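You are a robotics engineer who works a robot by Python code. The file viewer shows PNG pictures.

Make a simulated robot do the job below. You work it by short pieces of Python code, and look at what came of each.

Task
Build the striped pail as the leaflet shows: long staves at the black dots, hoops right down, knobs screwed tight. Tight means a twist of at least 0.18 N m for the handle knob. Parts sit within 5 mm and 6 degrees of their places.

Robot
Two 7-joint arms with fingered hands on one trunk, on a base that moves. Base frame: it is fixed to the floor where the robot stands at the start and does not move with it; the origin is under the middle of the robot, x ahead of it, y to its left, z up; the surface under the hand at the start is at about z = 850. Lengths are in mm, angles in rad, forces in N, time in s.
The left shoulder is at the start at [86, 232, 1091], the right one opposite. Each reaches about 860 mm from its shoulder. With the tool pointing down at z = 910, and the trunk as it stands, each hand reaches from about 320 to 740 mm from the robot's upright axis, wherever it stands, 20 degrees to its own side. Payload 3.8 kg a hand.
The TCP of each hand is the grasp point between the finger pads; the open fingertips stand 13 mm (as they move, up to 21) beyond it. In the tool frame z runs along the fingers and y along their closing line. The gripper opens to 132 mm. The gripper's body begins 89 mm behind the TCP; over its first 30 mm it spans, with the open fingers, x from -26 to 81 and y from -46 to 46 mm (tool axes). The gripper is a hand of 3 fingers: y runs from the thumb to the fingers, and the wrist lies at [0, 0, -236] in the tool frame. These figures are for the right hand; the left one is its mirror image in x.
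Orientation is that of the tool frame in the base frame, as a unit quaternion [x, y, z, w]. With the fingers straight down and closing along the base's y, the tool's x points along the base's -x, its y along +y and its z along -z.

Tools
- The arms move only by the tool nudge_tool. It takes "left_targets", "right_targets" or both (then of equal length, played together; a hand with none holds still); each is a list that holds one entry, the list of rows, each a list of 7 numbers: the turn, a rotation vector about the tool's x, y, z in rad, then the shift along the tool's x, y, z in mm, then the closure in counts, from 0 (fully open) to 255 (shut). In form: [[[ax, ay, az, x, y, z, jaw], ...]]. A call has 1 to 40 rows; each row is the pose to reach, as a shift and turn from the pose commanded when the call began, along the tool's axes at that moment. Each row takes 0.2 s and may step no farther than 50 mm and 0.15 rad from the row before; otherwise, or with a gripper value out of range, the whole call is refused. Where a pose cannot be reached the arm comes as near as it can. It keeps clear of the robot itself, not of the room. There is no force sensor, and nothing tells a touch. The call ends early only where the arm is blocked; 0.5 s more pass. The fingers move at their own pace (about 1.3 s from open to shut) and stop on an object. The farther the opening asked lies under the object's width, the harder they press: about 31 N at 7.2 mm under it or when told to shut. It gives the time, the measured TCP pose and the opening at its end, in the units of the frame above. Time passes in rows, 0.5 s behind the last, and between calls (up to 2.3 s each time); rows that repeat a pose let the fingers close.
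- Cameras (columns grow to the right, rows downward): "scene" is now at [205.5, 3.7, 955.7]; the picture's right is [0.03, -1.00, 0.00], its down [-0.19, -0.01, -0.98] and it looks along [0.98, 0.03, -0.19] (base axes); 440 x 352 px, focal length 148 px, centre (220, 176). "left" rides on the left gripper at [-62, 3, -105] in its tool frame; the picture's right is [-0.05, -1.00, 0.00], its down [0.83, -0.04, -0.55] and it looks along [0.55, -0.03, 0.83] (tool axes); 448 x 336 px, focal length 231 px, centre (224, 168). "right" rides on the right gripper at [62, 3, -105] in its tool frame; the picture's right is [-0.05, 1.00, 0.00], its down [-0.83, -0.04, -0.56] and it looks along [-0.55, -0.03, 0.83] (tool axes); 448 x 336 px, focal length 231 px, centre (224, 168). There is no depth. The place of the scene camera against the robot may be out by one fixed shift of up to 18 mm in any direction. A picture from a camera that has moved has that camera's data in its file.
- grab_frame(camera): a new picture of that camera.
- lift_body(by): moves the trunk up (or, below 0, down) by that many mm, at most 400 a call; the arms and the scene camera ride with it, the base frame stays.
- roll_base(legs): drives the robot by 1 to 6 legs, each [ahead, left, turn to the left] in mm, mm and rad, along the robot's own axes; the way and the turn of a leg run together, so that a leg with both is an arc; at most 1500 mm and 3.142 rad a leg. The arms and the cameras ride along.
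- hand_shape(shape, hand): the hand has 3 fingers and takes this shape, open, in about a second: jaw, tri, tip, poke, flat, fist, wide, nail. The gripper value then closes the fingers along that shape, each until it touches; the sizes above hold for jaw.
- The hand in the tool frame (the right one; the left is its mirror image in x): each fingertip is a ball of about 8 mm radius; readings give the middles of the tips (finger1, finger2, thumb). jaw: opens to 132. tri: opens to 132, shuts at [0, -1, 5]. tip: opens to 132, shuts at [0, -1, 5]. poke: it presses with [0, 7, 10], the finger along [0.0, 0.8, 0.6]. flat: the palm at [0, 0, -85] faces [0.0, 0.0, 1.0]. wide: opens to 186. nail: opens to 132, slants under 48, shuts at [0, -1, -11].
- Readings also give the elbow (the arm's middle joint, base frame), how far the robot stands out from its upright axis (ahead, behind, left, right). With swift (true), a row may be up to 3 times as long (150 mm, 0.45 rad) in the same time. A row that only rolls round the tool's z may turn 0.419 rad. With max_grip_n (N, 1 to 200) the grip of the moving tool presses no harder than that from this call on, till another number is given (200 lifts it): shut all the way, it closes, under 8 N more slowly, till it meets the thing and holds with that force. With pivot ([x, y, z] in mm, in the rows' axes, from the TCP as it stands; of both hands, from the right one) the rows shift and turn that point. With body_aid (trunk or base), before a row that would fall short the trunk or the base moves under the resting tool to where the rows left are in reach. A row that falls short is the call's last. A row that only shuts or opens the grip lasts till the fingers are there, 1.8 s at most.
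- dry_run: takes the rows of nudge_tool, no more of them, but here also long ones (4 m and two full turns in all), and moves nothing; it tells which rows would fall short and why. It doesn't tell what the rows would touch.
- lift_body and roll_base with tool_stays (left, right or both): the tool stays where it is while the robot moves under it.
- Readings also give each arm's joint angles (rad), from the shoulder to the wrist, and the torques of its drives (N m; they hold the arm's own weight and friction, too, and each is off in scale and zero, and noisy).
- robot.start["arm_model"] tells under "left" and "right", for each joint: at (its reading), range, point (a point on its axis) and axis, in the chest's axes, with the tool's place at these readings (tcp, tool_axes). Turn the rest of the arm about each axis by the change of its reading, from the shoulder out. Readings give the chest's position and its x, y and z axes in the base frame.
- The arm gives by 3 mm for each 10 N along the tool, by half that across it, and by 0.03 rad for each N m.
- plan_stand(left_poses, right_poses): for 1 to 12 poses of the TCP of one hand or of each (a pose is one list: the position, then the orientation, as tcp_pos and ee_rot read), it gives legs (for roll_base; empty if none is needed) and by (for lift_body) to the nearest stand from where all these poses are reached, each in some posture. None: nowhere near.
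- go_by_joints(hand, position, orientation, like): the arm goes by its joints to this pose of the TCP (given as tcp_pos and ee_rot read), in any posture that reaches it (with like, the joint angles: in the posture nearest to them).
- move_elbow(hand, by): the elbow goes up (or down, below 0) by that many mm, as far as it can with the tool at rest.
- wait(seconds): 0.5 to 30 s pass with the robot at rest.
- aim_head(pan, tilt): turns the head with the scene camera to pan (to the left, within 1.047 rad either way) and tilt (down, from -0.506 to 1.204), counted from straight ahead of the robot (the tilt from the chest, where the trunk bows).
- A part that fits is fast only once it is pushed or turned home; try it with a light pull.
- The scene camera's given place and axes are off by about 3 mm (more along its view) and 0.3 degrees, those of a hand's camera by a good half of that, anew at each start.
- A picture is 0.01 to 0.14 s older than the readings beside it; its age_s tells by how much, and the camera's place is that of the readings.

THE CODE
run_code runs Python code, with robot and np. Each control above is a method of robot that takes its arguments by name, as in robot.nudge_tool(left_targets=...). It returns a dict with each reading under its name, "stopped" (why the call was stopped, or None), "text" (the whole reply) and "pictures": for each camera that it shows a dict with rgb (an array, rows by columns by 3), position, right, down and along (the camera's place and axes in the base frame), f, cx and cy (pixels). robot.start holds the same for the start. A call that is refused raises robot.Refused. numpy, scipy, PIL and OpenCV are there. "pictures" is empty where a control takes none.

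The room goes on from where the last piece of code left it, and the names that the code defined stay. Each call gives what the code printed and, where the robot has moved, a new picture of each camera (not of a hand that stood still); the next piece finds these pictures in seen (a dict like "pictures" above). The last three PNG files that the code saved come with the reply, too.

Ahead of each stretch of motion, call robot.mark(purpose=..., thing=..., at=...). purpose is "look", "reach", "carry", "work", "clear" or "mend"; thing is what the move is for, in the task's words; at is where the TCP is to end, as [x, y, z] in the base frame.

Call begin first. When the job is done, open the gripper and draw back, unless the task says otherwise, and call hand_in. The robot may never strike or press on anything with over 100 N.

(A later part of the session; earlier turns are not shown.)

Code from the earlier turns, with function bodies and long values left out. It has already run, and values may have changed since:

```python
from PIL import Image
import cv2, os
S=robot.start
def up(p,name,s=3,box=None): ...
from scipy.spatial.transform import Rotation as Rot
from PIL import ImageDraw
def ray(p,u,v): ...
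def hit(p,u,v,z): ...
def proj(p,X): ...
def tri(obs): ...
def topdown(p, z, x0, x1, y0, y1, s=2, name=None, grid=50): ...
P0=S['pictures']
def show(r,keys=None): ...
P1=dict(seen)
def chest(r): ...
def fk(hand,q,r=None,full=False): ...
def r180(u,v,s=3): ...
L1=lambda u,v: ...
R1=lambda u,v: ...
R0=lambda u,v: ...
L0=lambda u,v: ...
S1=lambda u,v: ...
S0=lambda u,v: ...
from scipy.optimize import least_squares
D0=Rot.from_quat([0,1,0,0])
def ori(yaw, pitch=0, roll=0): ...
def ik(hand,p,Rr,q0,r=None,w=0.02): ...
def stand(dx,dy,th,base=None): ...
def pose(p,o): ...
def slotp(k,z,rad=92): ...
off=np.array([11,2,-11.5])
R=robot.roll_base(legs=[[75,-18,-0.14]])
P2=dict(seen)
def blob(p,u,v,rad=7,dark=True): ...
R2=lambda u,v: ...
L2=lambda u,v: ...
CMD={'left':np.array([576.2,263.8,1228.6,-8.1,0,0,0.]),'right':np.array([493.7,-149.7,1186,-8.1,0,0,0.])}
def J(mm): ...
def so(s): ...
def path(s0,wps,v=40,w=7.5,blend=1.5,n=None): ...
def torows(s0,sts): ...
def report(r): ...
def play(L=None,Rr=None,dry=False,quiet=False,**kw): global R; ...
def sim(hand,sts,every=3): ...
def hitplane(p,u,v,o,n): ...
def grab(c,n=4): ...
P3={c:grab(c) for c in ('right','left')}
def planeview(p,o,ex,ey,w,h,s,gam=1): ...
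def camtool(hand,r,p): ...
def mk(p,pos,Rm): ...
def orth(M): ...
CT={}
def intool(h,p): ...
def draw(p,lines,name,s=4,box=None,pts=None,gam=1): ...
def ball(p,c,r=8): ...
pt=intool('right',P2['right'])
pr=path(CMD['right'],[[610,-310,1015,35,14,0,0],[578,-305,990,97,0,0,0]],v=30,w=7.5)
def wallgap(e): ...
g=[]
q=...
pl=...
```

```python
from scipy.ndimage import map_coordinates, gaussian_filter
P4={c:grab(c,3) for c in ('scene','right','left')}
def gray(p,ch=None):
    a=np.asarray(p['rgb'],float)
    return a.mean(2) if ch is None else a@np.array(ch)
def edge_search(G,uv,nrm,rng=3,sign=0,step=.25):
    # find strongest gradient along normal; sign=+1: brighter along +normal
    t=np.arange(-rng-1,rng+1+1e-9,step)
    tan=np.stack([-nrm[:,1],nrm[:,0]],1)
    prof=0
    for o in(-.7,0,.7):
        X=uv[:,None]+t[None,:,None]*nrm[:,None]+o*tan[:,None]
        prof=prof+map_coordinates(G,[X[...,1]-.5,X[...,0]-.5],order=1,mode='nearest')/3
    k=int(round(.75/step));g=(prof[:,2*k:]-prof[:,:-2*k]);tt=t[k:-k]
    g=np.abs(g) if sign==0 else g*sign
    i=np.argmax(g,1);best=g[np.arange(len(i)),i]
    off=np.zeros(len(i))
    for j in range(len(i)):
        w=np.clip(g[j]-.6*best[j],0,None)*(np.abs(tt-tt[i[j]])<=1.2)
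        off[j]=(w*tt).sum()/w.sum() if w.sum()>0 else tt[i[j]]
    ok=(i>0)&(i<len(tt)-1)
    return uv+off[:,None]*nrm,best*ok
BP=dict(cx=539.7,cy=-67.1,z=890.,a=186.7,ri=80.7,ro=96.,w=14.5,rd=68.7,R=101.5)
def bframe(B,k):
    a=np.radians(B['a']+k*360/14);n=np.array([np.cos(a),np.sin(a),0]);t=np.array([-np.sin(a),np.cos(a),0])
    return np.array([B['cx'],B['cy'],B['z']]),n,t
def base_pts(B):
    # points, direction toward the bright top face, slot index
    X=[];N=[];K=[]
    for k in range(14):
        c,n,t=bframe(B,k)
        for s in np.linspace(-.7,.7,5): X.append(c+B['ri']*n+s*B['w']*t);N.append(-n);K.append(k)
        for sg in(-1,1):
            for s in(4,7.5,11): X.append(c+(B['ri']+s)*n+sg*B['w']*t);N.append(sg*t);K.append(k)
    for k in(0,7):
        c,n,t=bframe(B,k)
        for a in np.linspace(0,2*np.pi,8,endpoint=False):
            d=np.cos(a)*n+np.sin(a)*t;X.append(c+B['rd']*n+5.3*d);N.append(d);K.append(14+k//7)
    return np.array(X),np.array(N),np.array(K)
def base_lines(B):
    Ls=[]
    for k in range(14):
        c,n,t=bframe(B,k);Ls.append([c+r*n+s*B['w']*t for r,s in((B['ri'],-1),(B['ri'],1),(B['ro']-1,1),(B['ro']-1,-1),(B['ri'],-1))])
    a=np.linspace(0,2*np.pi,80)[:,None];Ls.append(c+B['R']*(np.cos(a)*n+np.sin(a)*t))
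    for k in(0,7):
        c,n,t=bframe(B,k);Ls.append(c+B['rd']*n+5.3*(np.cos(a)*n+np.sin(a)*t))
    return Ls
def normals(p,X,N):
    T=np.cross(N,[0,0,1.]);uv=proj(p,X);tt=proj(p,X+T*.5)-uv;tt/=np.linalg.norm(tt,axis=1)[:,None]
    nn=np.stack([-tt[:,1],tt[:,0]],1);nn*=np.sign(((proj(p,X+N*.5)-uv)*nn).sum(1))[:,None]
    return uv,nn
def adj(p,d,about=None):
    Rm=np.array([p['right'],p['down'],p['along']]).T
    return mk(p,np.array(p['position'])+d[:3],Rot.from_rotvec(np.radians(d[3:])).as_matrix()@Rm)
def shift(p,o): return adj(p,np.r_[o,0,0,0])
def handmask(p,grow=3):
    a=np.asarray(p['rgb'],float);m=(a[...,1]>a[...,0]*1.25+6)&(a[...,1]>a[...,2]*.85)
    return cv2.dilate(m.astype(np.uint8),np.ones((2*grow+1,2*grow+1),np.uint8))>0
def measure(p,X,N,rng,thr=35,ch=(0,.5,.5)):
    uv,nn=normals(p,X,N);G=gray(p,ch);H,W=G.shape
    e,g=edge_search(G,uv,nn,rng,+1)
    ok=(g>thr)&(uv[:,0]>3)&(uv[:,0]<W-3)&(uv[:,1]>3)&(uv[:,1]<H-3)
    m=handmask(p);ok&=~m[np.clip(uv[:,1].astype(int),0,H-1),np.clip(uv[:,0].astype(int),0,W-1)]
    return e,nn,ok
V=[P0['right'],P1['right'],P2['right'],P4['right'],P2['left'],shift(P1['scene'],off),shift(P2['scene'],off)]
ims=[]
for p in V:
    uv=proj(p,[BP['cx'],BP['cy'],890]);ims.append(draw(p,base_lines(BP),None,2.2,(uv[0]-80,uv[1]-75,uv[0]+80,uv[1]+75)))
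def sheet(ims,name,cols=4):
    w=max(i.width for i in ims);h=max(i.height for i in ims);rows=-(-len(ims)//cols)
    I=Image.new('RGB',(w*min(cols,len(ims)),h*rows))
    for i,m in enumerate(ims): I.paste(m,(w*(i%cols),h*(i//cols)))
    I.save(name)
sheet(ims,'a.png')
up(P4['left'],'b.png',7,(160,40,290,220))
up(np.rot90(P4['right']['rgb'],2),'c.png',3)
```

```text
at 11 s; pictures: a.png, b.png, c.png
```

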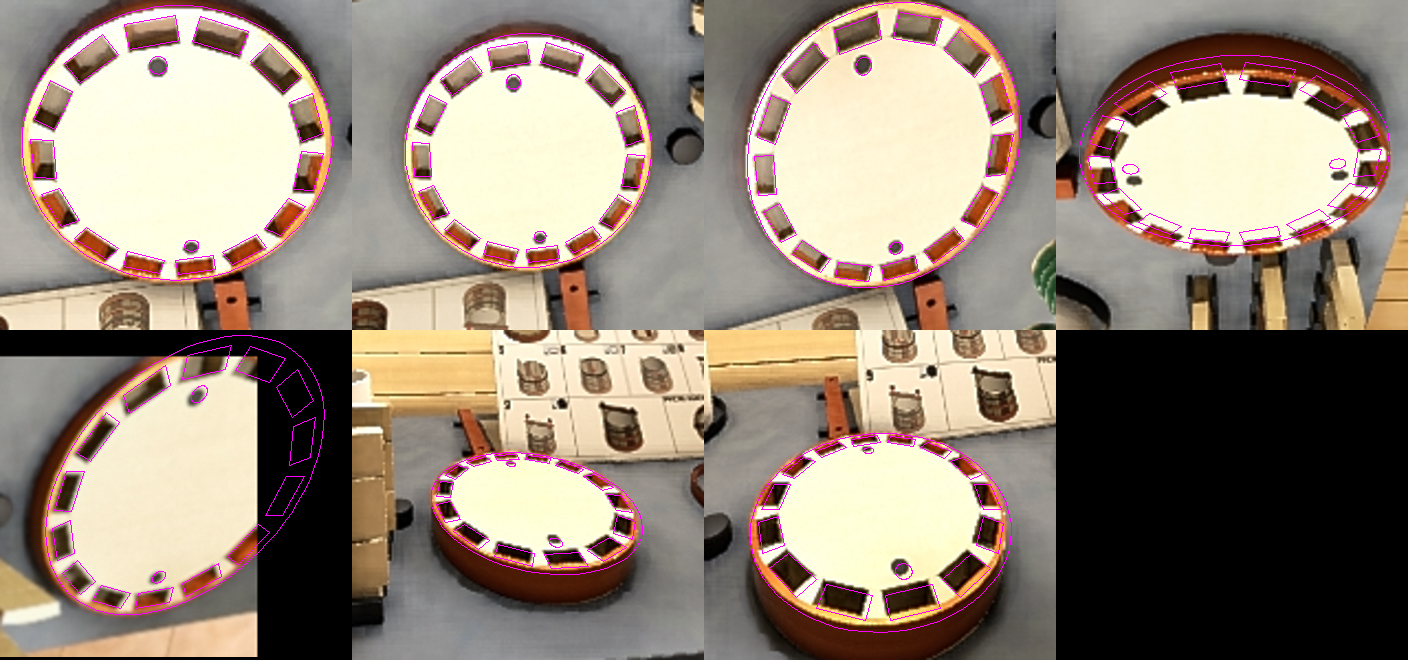

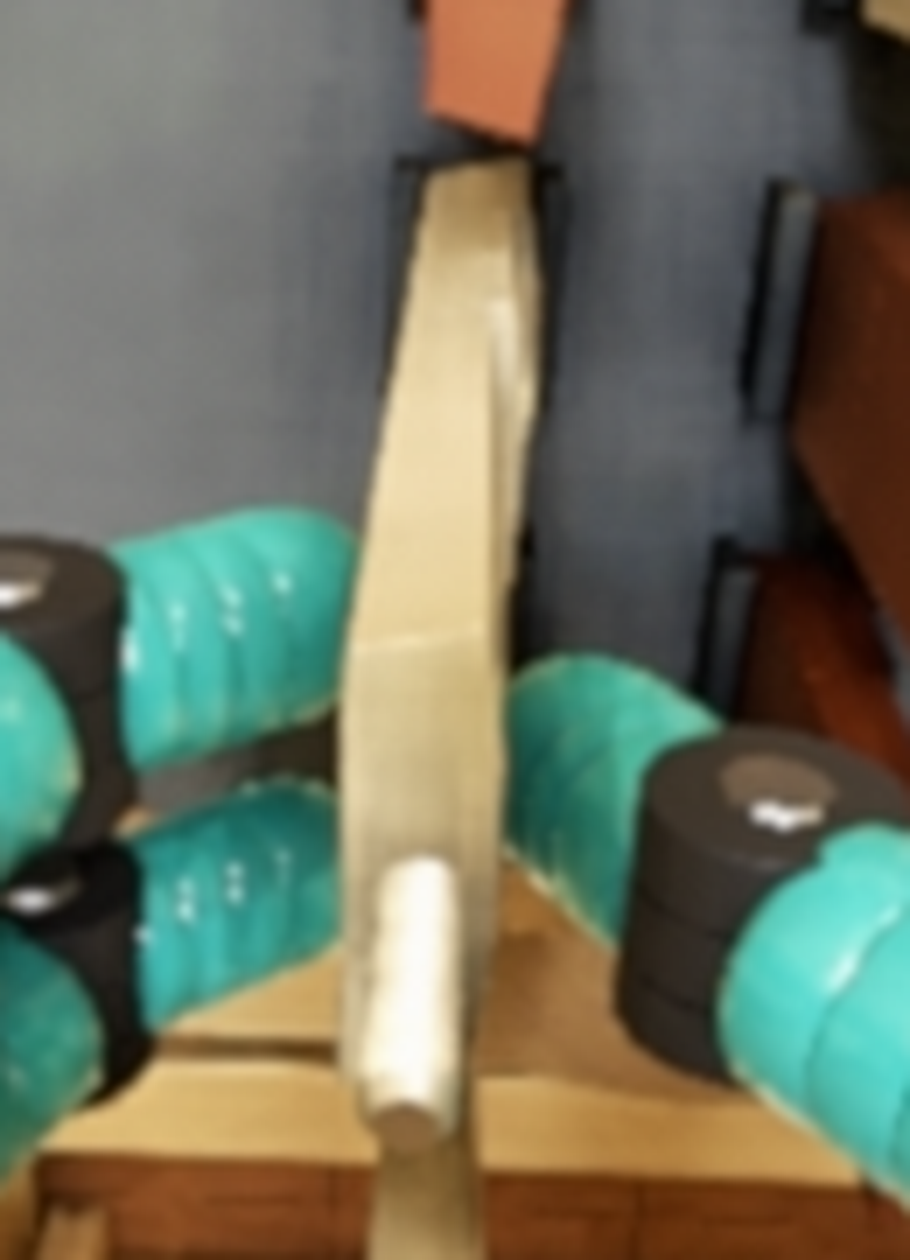

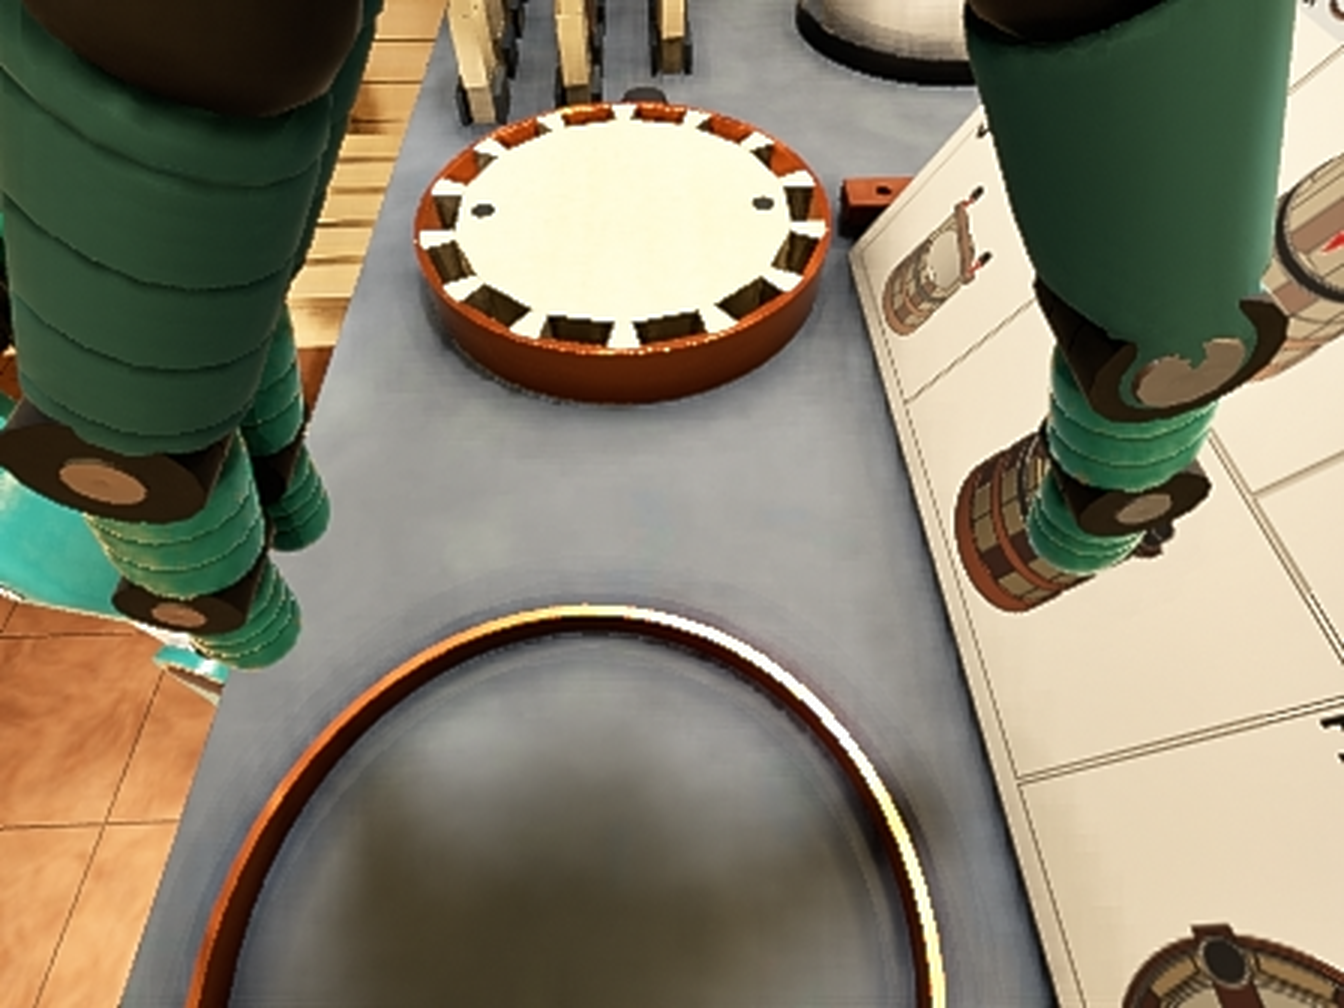

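```python
def camR(p): return np.array([p['right'],p['down'],p['along']]).T
def mount(p,m):  # m: shift (cam axes) and turn (deg, cam axes)
    Rm=camR(p);return mk(p,np.array(p['position'])+Rm@m[:3],Rm@Rot.from_rotvec(np.radians(m[3:])).as_matrix())
keys=['cx','cy','z','a','ri','w','rd']
def bundle(views,B,MT,D=None,iters=(5,3,2,1.5),sel=None,verbose=True):
    names=['left','right','scene'];n=len(views)
    D=np.zeros((n,6)) if D is None else np.vstack([D,np.zeros((n-len(D),6))])
    x=np.r_[[B[k] for k in keys],np.concatenate([MT[k] for k in names]),MT['soff'],D.ravel()]
    def un(x):
        b=dict(B);b.update(zip(keys,x[:7]));mt={k:x[7+6*i:13+6*i] for i,k in enumerate(names)};mt['soff']=x[25:28]
        return b,mt,x[28:].reshape(n,6)
    def cams(mt,d):
        return [adj(mount(shift(p,mt['soff']) if h=='scene' else p,mt[h]),d[i]) for i,(h,p) in enumerate(views)]
    for rng in iters:
        b,mt,d=un(x);X,N,K=base_pts(b);M=[]
        for i,p in enumerate(cams(mt,d)):
            e,nn,ok=measure(p,X,N,rng)
            if sel and sel.get(i) is not None: ok&=sel[i](X,K)
            M.append((e,nn,ok))
        def f(x):
            b,mt,d=un(x);X,N,K=base_pts(b);res=[]
            for p,(e,nn,ok) in zip(cams(mt,d),M):
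                r_=((proj(p,X[ok])-e[ok])*nn[ok]).sum(1)/.5
                res.append(np.sign(r_)*np.sqrt(2*np.log1p(r_**2/2)))
            res.append((d/[.8,.8,.8,.12,.12,.12]).ravel())
            for k in names: res.append(mt[k]/([1.2,1.2,1.5,.12,.12,.12] if k!='scene' else [2,2,3,.2,.2,.2]))
            res.append(mt['soff']/12)
            return np.concatenate(res)
        s=least_squares(f,x,x_scale='jac');x=s.x
    b,mt,d=un(x)
    if verbose:
        print({k:round(float(v),2) for k,v in b.items()},'cost',round(s.cost),[int(m[2].sum()) for m in M]);print(mt);print(d)
    return b,mt,d,cams(mt,d)
MT={'left':np.zeros(6),'right':np.zeros(6),'scene':np.zeros(6),'soff':np.array([11,2,-8.])}
B=dict(BP,cx=536,z=897.,ri=79.,w=14.3,rd=67.,ro=94,R=99)
VIEWS=[('right',P0['right']),('right',P1['right']),('right',P2['right']),('right',P4['right']),('left',P2['left']),('scene',P1['scene']),('scene',P4['scene'])]
B,MT,DD,CC=bundle(VIEWS,B,MT)
def basesheet(CC,name='a.png',s=2.2):
    ims=[]
    for p in CC:
        uv=proj(p,[B['cx'],B['cy'],B['z']]);ims.append(draw(p,base_lines(B),None,s,(uv[0]-80,uv[1]-75,uv[0]+80,uv[1]+75)))
    sheet(ims,name)
basesheet(CC)
```

```text
{'cx': 536.12, 'cy': -64.63, 'z': 892.95, 'a': 186.57, 'ri': 80.08, 'ro': 94.0, 'w': 14.3, 'rd': 68.12, 'R': 99.0} cost 70 [170, 170, 170, 170, 125, 170, 170]
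{'left': array([ 1.41,  0.94,  0.28, -0.03, -0.03,  0.04]), 'right': array([ 1.42, -1.55, -1.09,  0.18,  0.12,  0.01]), 'scene': array([ 0.03,  0.18,  1.01, -0.03,  0.09,  0.03]), 'soff': array([ 5.32,  3.41, -9.46])}
[[-0.42  0.45  0.32  0.02  0.08  0.02]
 [-0.2   0.2  -0.59  0.03  0.13  0.01]
 [ 0.52  0.41  0.41  0.08 -0.08  0.02]
 [ 0.53 -0.49 -0.27 -0.03 -0.03 -0.  ]
 [-0.45 -0.59  0.17  0.    0.03 -0.05]
 [ 0.17  0.3  -0.14  0.02  0.01 -0.01]
 [-0.14 -0.29  0.1  -0.01  0.   -0.03]]
at 11 s; pictures: a.png
```

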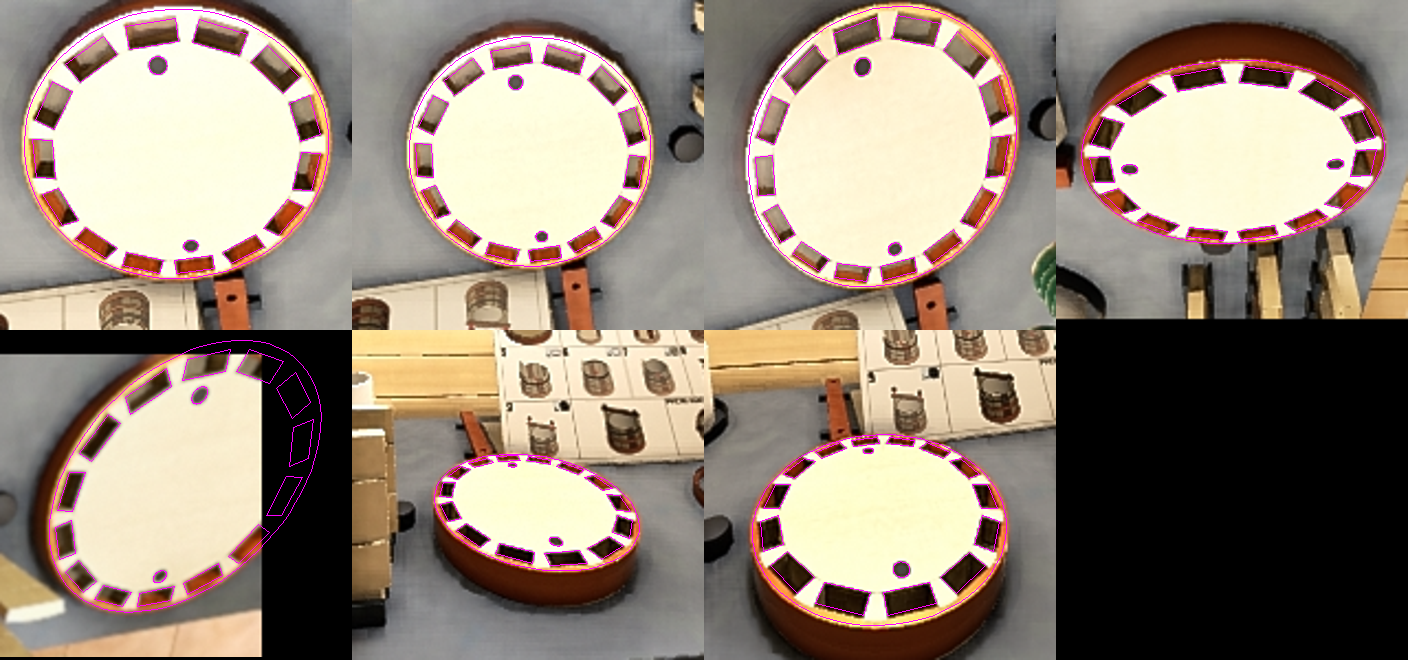

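```python
def cal(h,p): return mount(shift(p,MT['soff']) if h=='scene' else p,MT[h])
tx=np.array([np.cos(np.radians(6.57)),np.sin(np.radians(6.57)),0]);ty=np.array([-tx[1],tx[0],0]);ez=np.array([0,0,1.])
def gridview(p,o,ex,ey,w,h,s,gam=1,g=10):
    I=planeview(p,np.array(o,float),ex,ey,w,h,s,gam);D=ImageDraw.Draw(I)
    for a in np.arange(-int(w/2/g)*g,w/2,g):
        x=(a+w/2)*s;D.line([(x,0),(x,8)],fill=(0,255,255));D.text((x+1,8),'%d'%a,fill=(0,255,255))
        for b in np.arange(-int(h/2/g)*g,h/2,g):
            y=(b+h/2)*s;D.ellipse([x-1,y-1,x+1,y+1],fill=(0,255,255))
    for b in np.arange(-int(h/2/g)*g,h/2,g): D.text((0,(b+h/2)*s),'%d'%b,fill=(255,0,255))
    return I
o=np.array([434.5,78.8,930])-6*tx
ims=[gridview(cal('scene',P0['scene']),o,-ty,-ez,70,180,6,.7),gridview(CC[5],o,-ty,-ez,70,180,6,.7),gridview(CC[0],o,-ty,-ez,70,180,6,.7)]
sheet(ims,'a.png')
# side view from right hand
o=np.array([434.5,78.8,880])-19*ty
ims=[gridview(CC[3],o+30*tx,tx,-ez,110,80,9,.7)]
sheet(ims,'b.png')
topdown(CC[0],B['z'],430,500,-130,0,10,'c.png',grid=10);
```

```text
at 11 s; pictures: a.png, b.png, c.png
```

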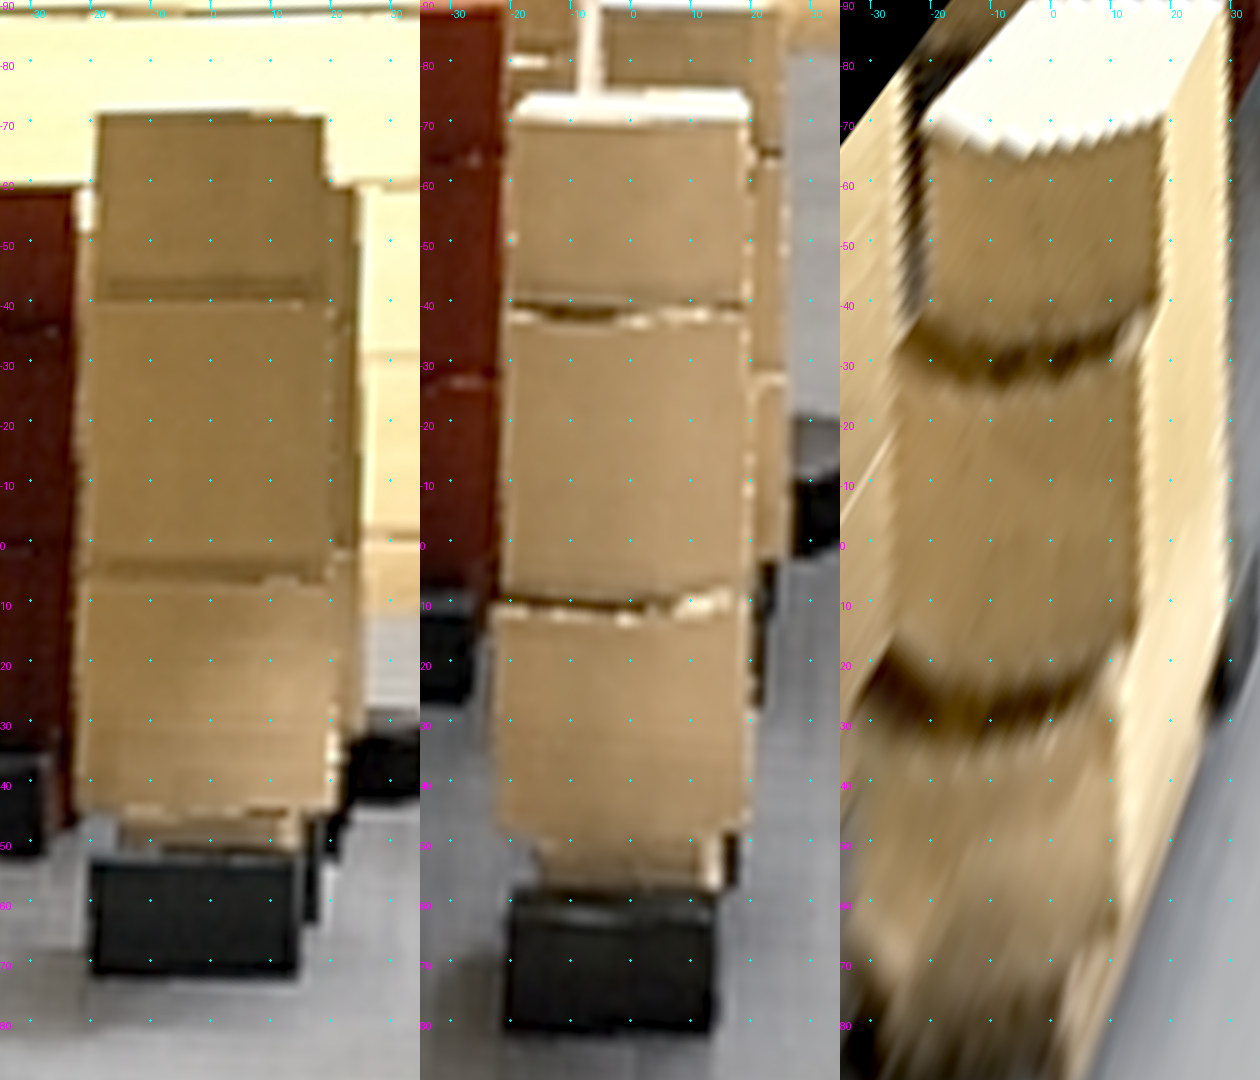

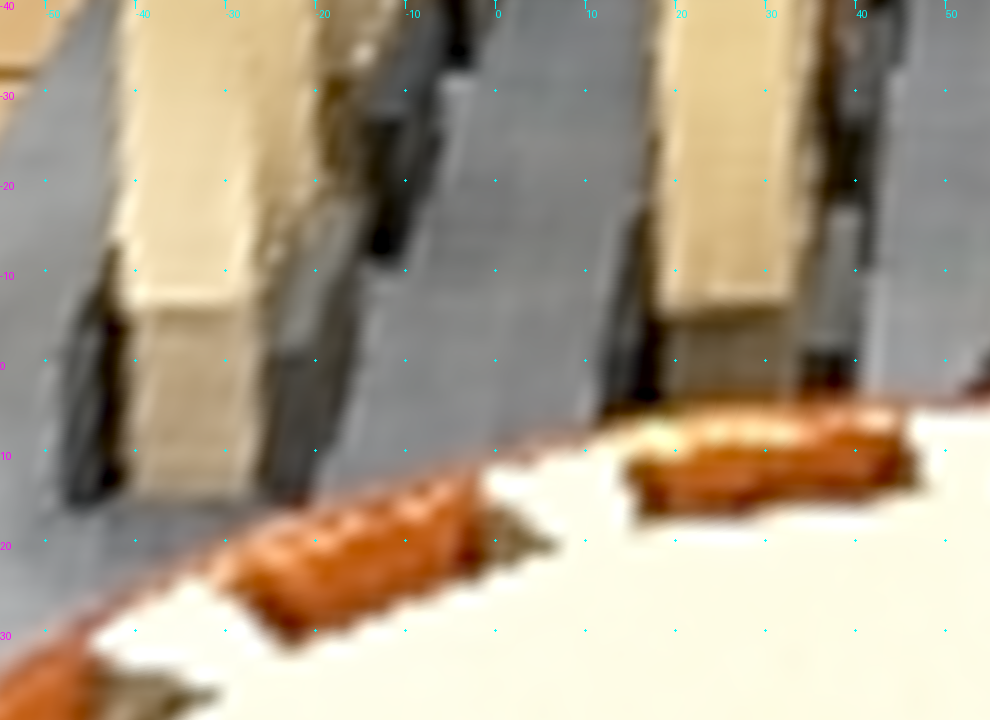

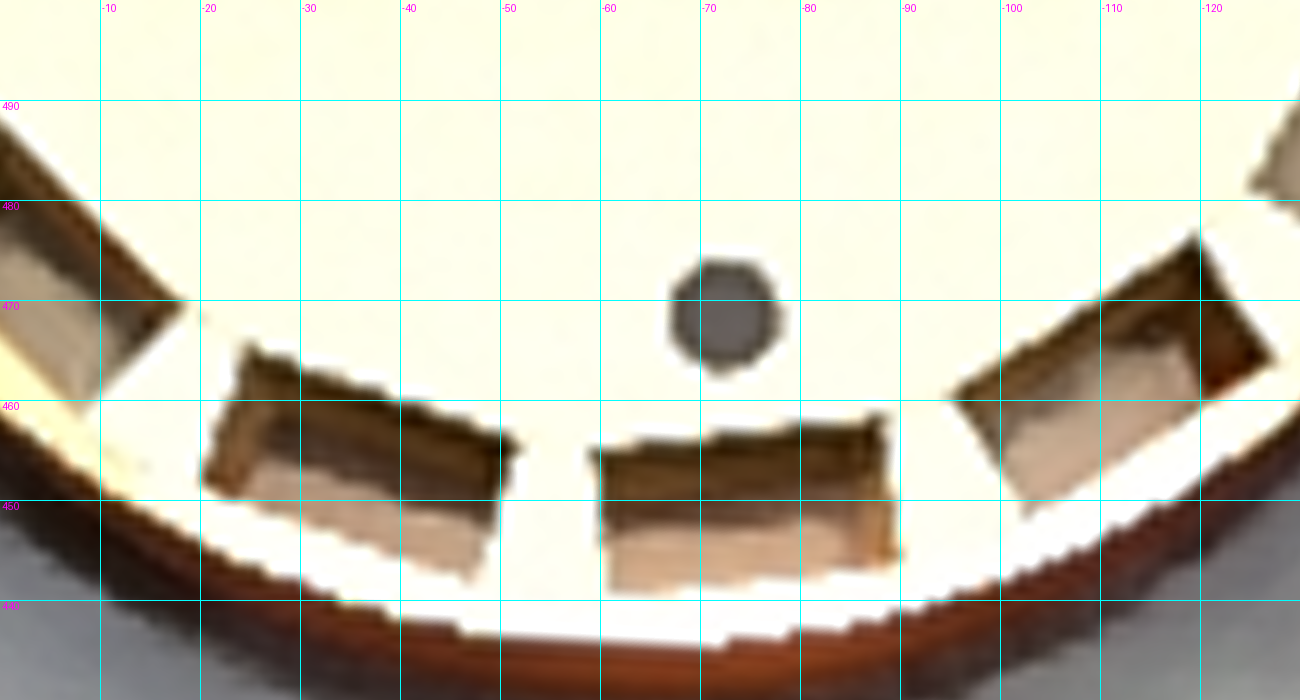

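```python
SM=dict(ni=-6.5,wi=17.9,R=[96.3,93.9,91.5],hs=[25,64,110],tw=13.5,rc=87.2,ha=12.5)
def outer(i,f):  # point on outer arc of section i, f in -1..1
    a=np.radians(SM['ha'])*f;return SM['R'][i]*np.sin(a),SM['R'][i]*np.cos(a)-SM['rc']
def stave_lines(H):
    Ls=[];hs=SM['hs']+[H];wi,ni,tw=SM['wi'],SM['ni'],SM['tw']
    for i in range(3):
        sec=[(-wi,ni),(wi,ni)]+[outer(i,f) for f in np.linspace(1,-1,7)]+[(-wi,ni)]
        if i==0: Ls.append([(*x,hs[0]) for x in sec])
        Ls.append([(*x,hs[i+1]) for x in (sec if i==2 else sec[2:-1])])
        for f in(-1,1): Ls.append([(*outer(i,f),hs[i]),(*outer(i,f),hs[i+1])])
    for f in(-1,1): Ls.append([(f*wi,ni,25),(f*wi,ni,H)])
    sec=[(-tw,ni),(tw,ni),(tw,-ni),(-tw,-ni),(-tw,ni)]
    Ls.append([(*x,0) for x in sec])
    for x in sec[:4]: Ls.append([(*x,0),(*x,25)])
    if H>150: Ls.append([(0,-0.8,H),(0,-0.8,H+24)])
    return [np.array(l,float) for l in Ls]
def T(p,Rm): M=np.eye(4);M[:3,:3]=Rm.as_matrix() if isinstance(Rm,Rot) else Rm;M[:3,3]=p;return M
def ap(M,X): return np.asarray(X,float)@M[:3,:3].T+M[:3,3]
def dT(d): return T(d[:3],Rot.from_rotvec(np.radians(d[3:])))
def stT(p,ang):  # stave frame: x=t, y=n (outward, at angle ang), z up
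    return T(p,Rot.from_euler('z',ang-90,degrees=True))
def toolT(s): return T(s[:3],so(s))
def lefttool(p): return mount(intool('left',p),MT['left'])
G0=np.linalg.inv(toolT(CMD['left']))@stT([532.3-1,271.8,861],186.8)
pt=lefttool(P4['left'])
print(G0)
draw(pt,[ap(G0,l) for l in stave_lines(190)],'a.png',7,(160,40,290,220));
```

```text
[[  1.    -0.     0.     0.12]
 [ -0.    -1.     0.    -0.99]
 [  0.     0.    -1.   177.  ]
 [  0.     0.     0.     1.  ]]
at 11 s; pictures: a.png
```

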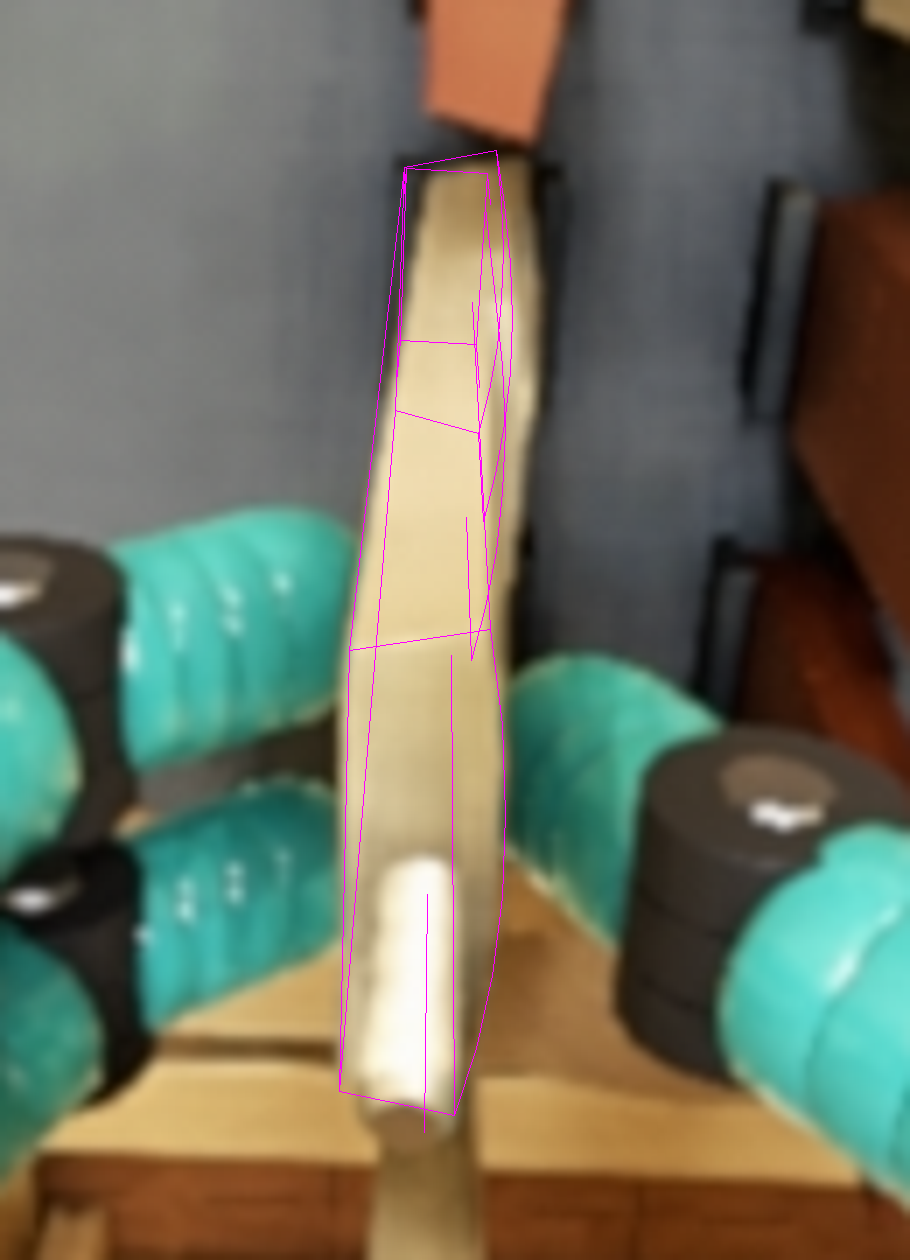

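```python
from scipy.spatial import ConvexHull
def stave_parts(H):
    hs=SM['hs']+[H];wi,ni,tw=SM['wi'],SM['ni'],SM['tw'];parts=[]
    for i in range(3):
        sec=[(-wi,ni),(wi,ni)]+[outer(i,f) for f in np.linspace(1,-1,7)]
        parts.append(np.array([(*x,h) for h in hs[i:i+2] for x in sec]))
    parts.append(np.array([(a*tw,b*ni,h) for a in(-1,1) for b in(-1,1) for h in(0,25.5)]))
    return parts
def silhouette(p,M,parts,ds=2.):
    hulls=[];X=[];NN=[];own=[]
    for i,V in enumerate(parts):
        uv=proj(p,ap(M,V));h=ConvexHull(uv);hulls.append(h)
        for (a,b),eq in zip(h.simplices,h.equations):
            L=np.linalg.norm(uv[a]-uv[b]);n=int(L/ds+.35)
            for s in (np.arange(n)+.5)/max(n,1):
                if L>6 and min(s,1-s)*L<1.2: continue
                X.append(V[a]*(1-s)+V[b]*s);NN.append(eq[:2]);own.append(i)
    X=np.array(X);NN=np.array(NN);own=np.array(own);uv=proj(p,ap(M,X));keep=np.ones(len(X),bool)
    for i,h in enumerate(hulls):
        keep&=~((((uv+NN*.4)@h.equations[:,:2].T+h.equations[:,2]).max(1)<0)&(own!=i))
    return X[keep],NN[keep]
def cedge(p,uv,nrm,rng,step=.25):
    A=np.asarray(p['rgb'],float);t=np.arange(-rng-1,rng+1+1e-9,step);tan=np.stack([-nrm[:,1],nrm[:,0]],1)
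    prof=np.zeros((len(uv),len(t),3))
    for o in(-.7,0,.7):
        X=uv[:,None]+t[None,:,None]*nrm[:,None]+o*tan[:,None]
        for c in range(3): prof[...,c]+=map_coordinates(A[...,c],[X[...,1]-.5,X[...,0]-.5],order=1,mode='nearest')/3
    k=3;g=np.linalg.norm(prof[:,2*k:]-prof[:,:-2*k],axis=2)/1.73;tt=t[k:-k]
    i=np.argmax(g*np.exp(-.5*(tt/(1.5*rng))**2),1);best=g[np.arange(len(i)),i];off=np.zeros(len(i))
    for j in range(len(i)):
        w=np.clip(g[j]-.6*best[j],0,None)*(np.abs(tt-tt[i[j]])<=1.3);off[j]=(w*tt).sum()/max(w.sum(),1e-9)
    H,W=A.shape[:2]
    ok=(i>0)&(i<len(tt)-1)&(uv[:,0]>2)&(uv[:,0]<W-2)&(uv[:,1]>2)&(uv[:,1]<H-2)
    return uv+off[:,None]*nrm,best*ok
def fitstave(cams,M0,H,sig=(2,1.5,.7,2,1.5,2),rngs=(5,3,2,1.5),filt=None,thr=12,piv=None):
    # pose change about a pivot near the grip; cams share M0's frame
    piv=np.array([0,0,H-15.]) if piv is None else np.array(piv,float);Pv=T(piv,np.eye(3));Pi=np.linalg.inv(Pv);parts=stave_parts(H);x=np.zeros(6)
    Mx=lambda x:M0@Pv@dT(x)@Pi
    for rng in rngs:
        ms=[]
        for ci,p in enumerate(cams):
            X,nn=silhouette(p,Mx(x),parts)
            if H>150 and ci==0 and filt is None:
                k=~((X[:,2]>H-1)&(X[:,0]*np.sign(ap(np.linalg.inv(M0),p['position'])[0])<-14));X,nn=X[k],nn[k]
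            if filt is not None: k=filt(ci,X);X,nn=X[k],nn[k]
            e,g=cedge(p,proj(p,ap(Mx(x),X)),nn,rng);ok=g>thr;ms.append((X[ok],nn[ok],e[ok]))
        def f(x):
            r_=np.concatenate([((proj(p,ap(Mx(x),X))-e)*nn).sum(1)/.6 for p,(X,nn,e) in zip(cams,ms)])
            return np.r_[np.sign(r_)*np.sqrt(2*np.log1p(r_**2/2)),x/sig]
        x=least_squares(f,x).x
    return Mx(x),x,ms
G,x,ms=fitstave([pt],G0,190);print(x);print(G)
draw(pt,[ap(G,l) for l in stave_lines(190)],'a.png',7,(160,40,290,220),pts=ms[0][2]);
```

```text
[ 0.11  0.23  0.16  1.62 -0.12  0.82]
[[  1.    -0.01  -0.     0.57]
 [ -0.01  -1.     0.03  -6.17]
 [ -0.    -0.03  -1.   176.77]
 [  0.     0.     0.     1.  ]]
at 11 s; pictures: a.png
```

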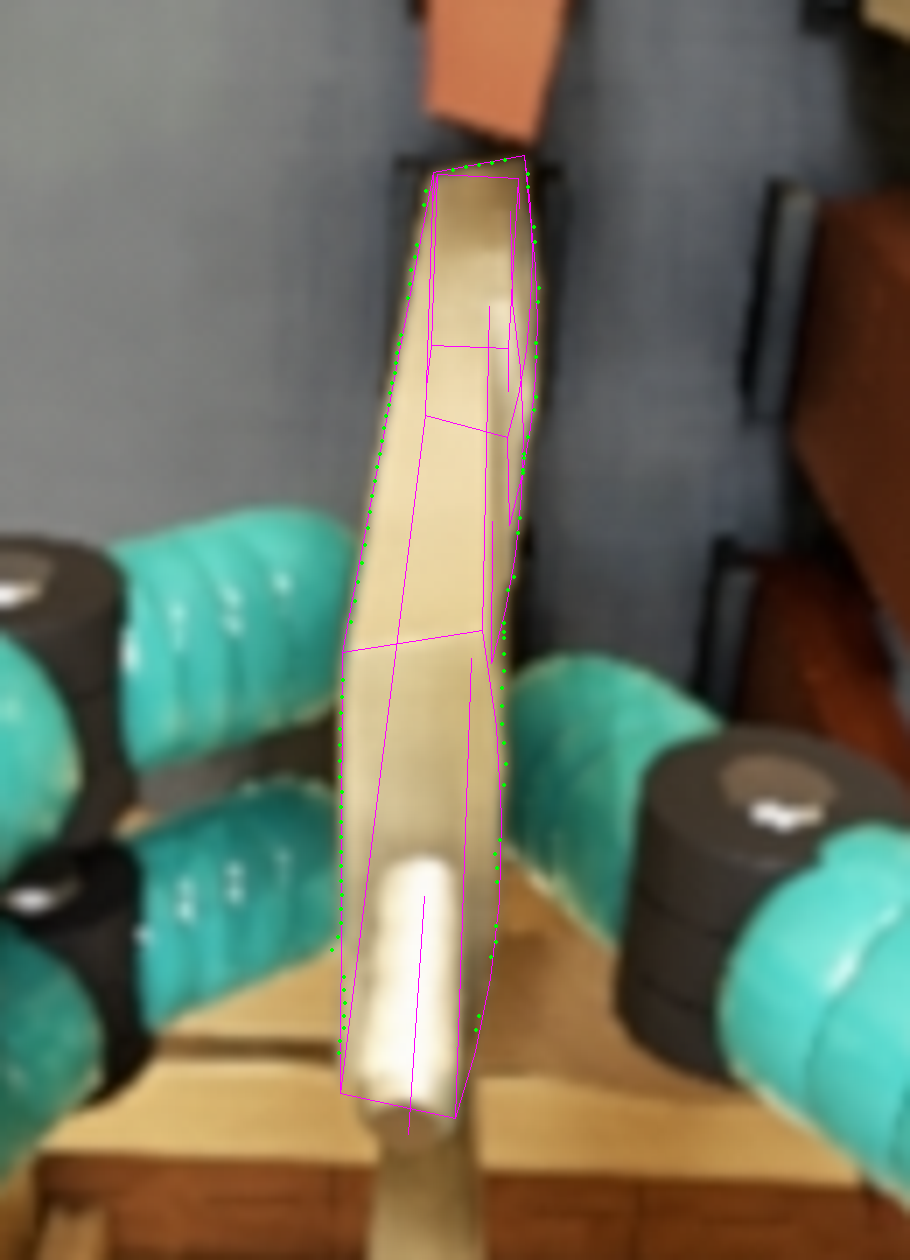

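```python
def state(M,yaw_near,jaw):
    e=(Rot.from_matrix(M[:3,:3])*D0.inv()).as_euler('ZYX',degrees=True)
    y=e[0]+360*np.round((yaw_near-e[0])/360)
    return np.array([*M[:3,3],y,-e[1],e[2],jaw])
def slotT(k,dz=0,dr=0,dt=0):
    c,n,t=bframe(B,k);return stT(c+(SM['rc']+dr)*n+dt*t+[0,0,dz],B['a']+k*360/14)
print(state(toolT(np.array([1,2,3,40,5,-7,0.])),0,0))
hov=state(slotT(7,10)@np.linalg.inv(G),97,255);print(hov)
s0=CMD['left'].copy()
up1=s0+[0,0,34,0,0,0,0]
p1=path(s0,[up1],v=14,blend=1)
p2=path(up1,[[590,250,1092,-45,0,0,255],[608,90,1096,50,0,0,255],hov+[0,8,4,-6,0,0,0],hov],v=30,w=8)
pl=np.vstack([p1,p2]);sim('left',pl,6)
robot.mark(purpose="carry",thing="long stave",at=[float(v) for v in hov[:3]])
r=play(pl)
```

```text
[ 1.  2.  3. 40.  5. -7.  0.]
[ 621.56  -54.55 1079.82   95.75    0.11    1.62  255.  ]
0 [ 532.3   271.8  1043.19  -83.2     0.      0.    255.  ] [ 1.6   1.57 -1.31  1.89 -1.31  1.55 -2.21] 0.0 0.0 [ 307.41  469.02 1278.18]
6 [ 559.3   261.6  1081.36  -65.33    0.      0.    255.  ] [ 1.69  1.48 -1.31  1.74 -1.29  1.65 -1.93] 0.0 0.0 [ 329.25  450.25 1286.62]
12 [ 595.19  203.82 1093.15  -17.58    0.      0.    255.  ] [ 1.78  1.29 -1.36  1.58 -1.28  1.66 -1.05] 0.0 0.0 [ 374.38  402.44 1293.9 ]
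18 [ 604.24  123.41 1095.16   30.16    0.      0.    255.  ] [ 1.87  1.09 -1.43  1.5  -1.25  1.63 -0.1 ] 0.0 0.0 [ 406.79  346.46 1304.84]
24 [ 617.51   -5.8  1087.46   77.88    0.08    1.14  255.  ] [ 1.96  0.72 -1.51  1.19 -1.19  1.6   0.79] 0.0 0.0 [ 438.63  228.61 1308.48]
27 [ 621.56  -54.55 1079.82   95.75    0.11    1.62  255.  ] [ 1.98  0.56 -1.54  1.02 -1.17  1.6   1.08] 0.0 0.0 [ 440.26  177.78 1302.18]
left cmd [ 621.56  -54.55 1079.82   95.75    0.11    1.62  255.  ] err [ 1.14 -0.55  0.38] rot(deg) [-0.18 -0.17  0.09] open 7.7 elbow [441.4, 177.2, 1302.8]
    q [1.977, 0.562, -1.539, 1.011, -1.166, 1.593, 1.079] tau [25.73, 4.63, 5.52, -4.5, 0.0, -0.05, -0.02]
right cmd [ 578. -305.  990.   97.    0.    0.    0.] err [ 2.  -0.3 -1.8] rot(deg) [ 0.09 -0.08  0.22] open 131.9 elbow [321.0, -453.9, 1219.1]
    q [1.578, 0.939, -1.26, 1.382, 1.648, -1.581, -2.632] tau [12.63, 4.13, 7.25, -0.09, 0.22, 0.02, -0.14]
t 16.7 stopped None
at 17 s; pictures: scene, left
```

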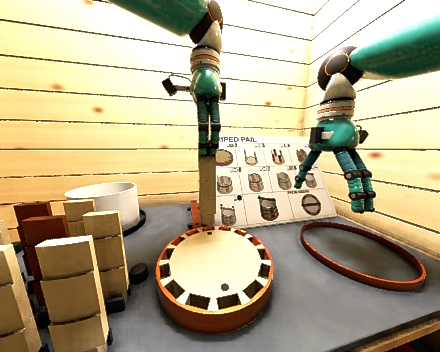

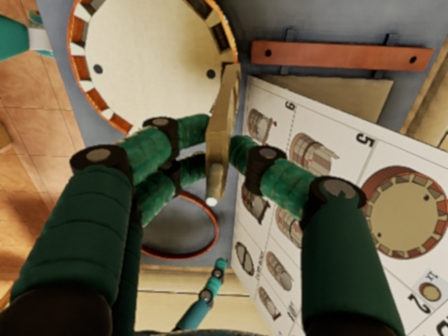

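```python
PLACED={}  # slot -> height
def occl(p,objs,grow=2):
    H,W=np.asarray(p['rgb']).shape[:2];m=np.zeros((H,W),np.uint8)
    for M,Hh in objs:
        for V in stave_parts(Hh):
            X=ap(M,V)
            if ((X-p['position'])@p['along']).min()<5: continue
            uv=proj(p,X);cv2.fillConvexPoly(m,np.round(cv2.convexHull(uv.astype(np.float32))[:,0]-.5).astype(np.int32),1)
    return cv2.dilate(m,np.ones((2*grow+1,2*grow+1),np.uint8))>0
def placed_objs(): return [(slotT(k,-25),h) for k,h in PLACED.items()]
def localize(p,objs,sig=(1.2,1.2,1.2,.15,.15,.15),rngs=(4,2.5,1.5),mask=None,thr=25):
    X,N,K=base_pts(B);k=~np.isin(K,list(PLACED));X,N=X[k],N[k];d=np.zeros(6)
    m=occl(p,objs,3)
    if mask is not None: m|=mask
    H,W=m.shape
    for rng in rngs:
        q=adj(p,d);e,nn,ok=measure(q,X,N,rng,thr);uv=proj(q,X)
        ok&=~m[np.clip(uv[:,1].astype(int),0,H-1),np.clip(uv[:,0].astype(int),0,W-1)]
        def f(d):
            r_=((proj(adj(p,d),X[ok])-e[ok])*nn[ok]).sum(1)/.6
            return np.r_[np.sign(r_)*np.sqrt(2*np.log1p(r_**2/2)),d/sig]
        d=least_squares(f,d).x
    return adj(p,d),d,e[ok]
def toframe(p,M):  # camera given in frame F, M maps F->world
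    return mk(p,ap(M,p['position']),M[:3,:3]@camR(p))
def camT(p): return T(p['position'],camR(p))
def rel(M,k):
    D=np.linalg.inv(slotT(k))@M
    return np.r_[D[:3,3],np.degrees(Rot.from_matrix(D[:3,:3]).as_rotvec())]
P5={c:grab(c,3) for c in ('scene','right','left')}
Mw=toolT(CMD['left'])@G
pl_,d,e=localize(cal('left',P5['left']),[(Mw,190)]);print('left',d,len(e))
ps_,d2,e2=localize(cal('scene',P5['scene']),[(Mw,190)]);print('scene',d2,len(e2))
pr_,d3,e3=localize(cal('right',P5['right']),[(Mw,190)]);print('right',d3,len(e3))
Tw=camT(pl_)@np.linalg.inv(camT(lefttool(P5['left'])));print('tool seen',state(Tw,97,0),'cmd',CMD['left'])
M1,x,ms=fitstave([pl_],Tw@G,190);print(x,'rel',rel(M1,7))
L=[ap(M1,l) for l in stave_lines(190)];BL=[(l,(0,255,255)) for l in base_lines(B)]
draw(pl_,L+BL,'a.png',6,(60,0,280,220),pts=np.vstack([ms[0][2],e]))
def crop(p,X,w,h,s,lines,pts=None):
    uv=proj(p,X);return draw(p,lines,None,s,(uv[0]-w,uv[1]-h*1.4,uv[0]+w,uv[1]+h*.6),pts)
sheet([crop(ps_,M1[:3,3],22,25,14,L+BL),crop(ps_,M1[:3,3],22,25,14,[])],'b.png')
def cropr(p,X,w,h,s,lines,pts=None):
    uv=proj(p,X);return draw(p,lines,None,s,(uv[0]-w,uv[1]-h*.6,uv[0]+w,uv[1]+h*1.4),pts).rotate(180)
sheet([cropr(pr_,M1[:3,3],22,30,14,L+BL),cropr(pr_,M1[:3,3],22,30,14,[])],'c.png')
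```

```text
left [-0.41  1.77  0.84  0.19  0.07 -0.07] 80
scene [-0.12 -0.26 -0.05 -0.01 -0.03  0.  ] 162
right [ 0.52 -0.57 -0.48  0.   -0.05 -0.01] 160
tool seen [ 622.64  -54.36 1082.27   95.63    0.02    1.6     0.  ] cmd [ 621.56  -54.55 1079.82   95.75    0.11    1.62  255.  ]
[ 0.96 -1.22 -0.79  1.39 -0.04 -0.44] rel [ 1.34  4.18 11.71  1.41 -0.14 -0.56]
at 17 s; pictures: a.png, b.png, c.png
```

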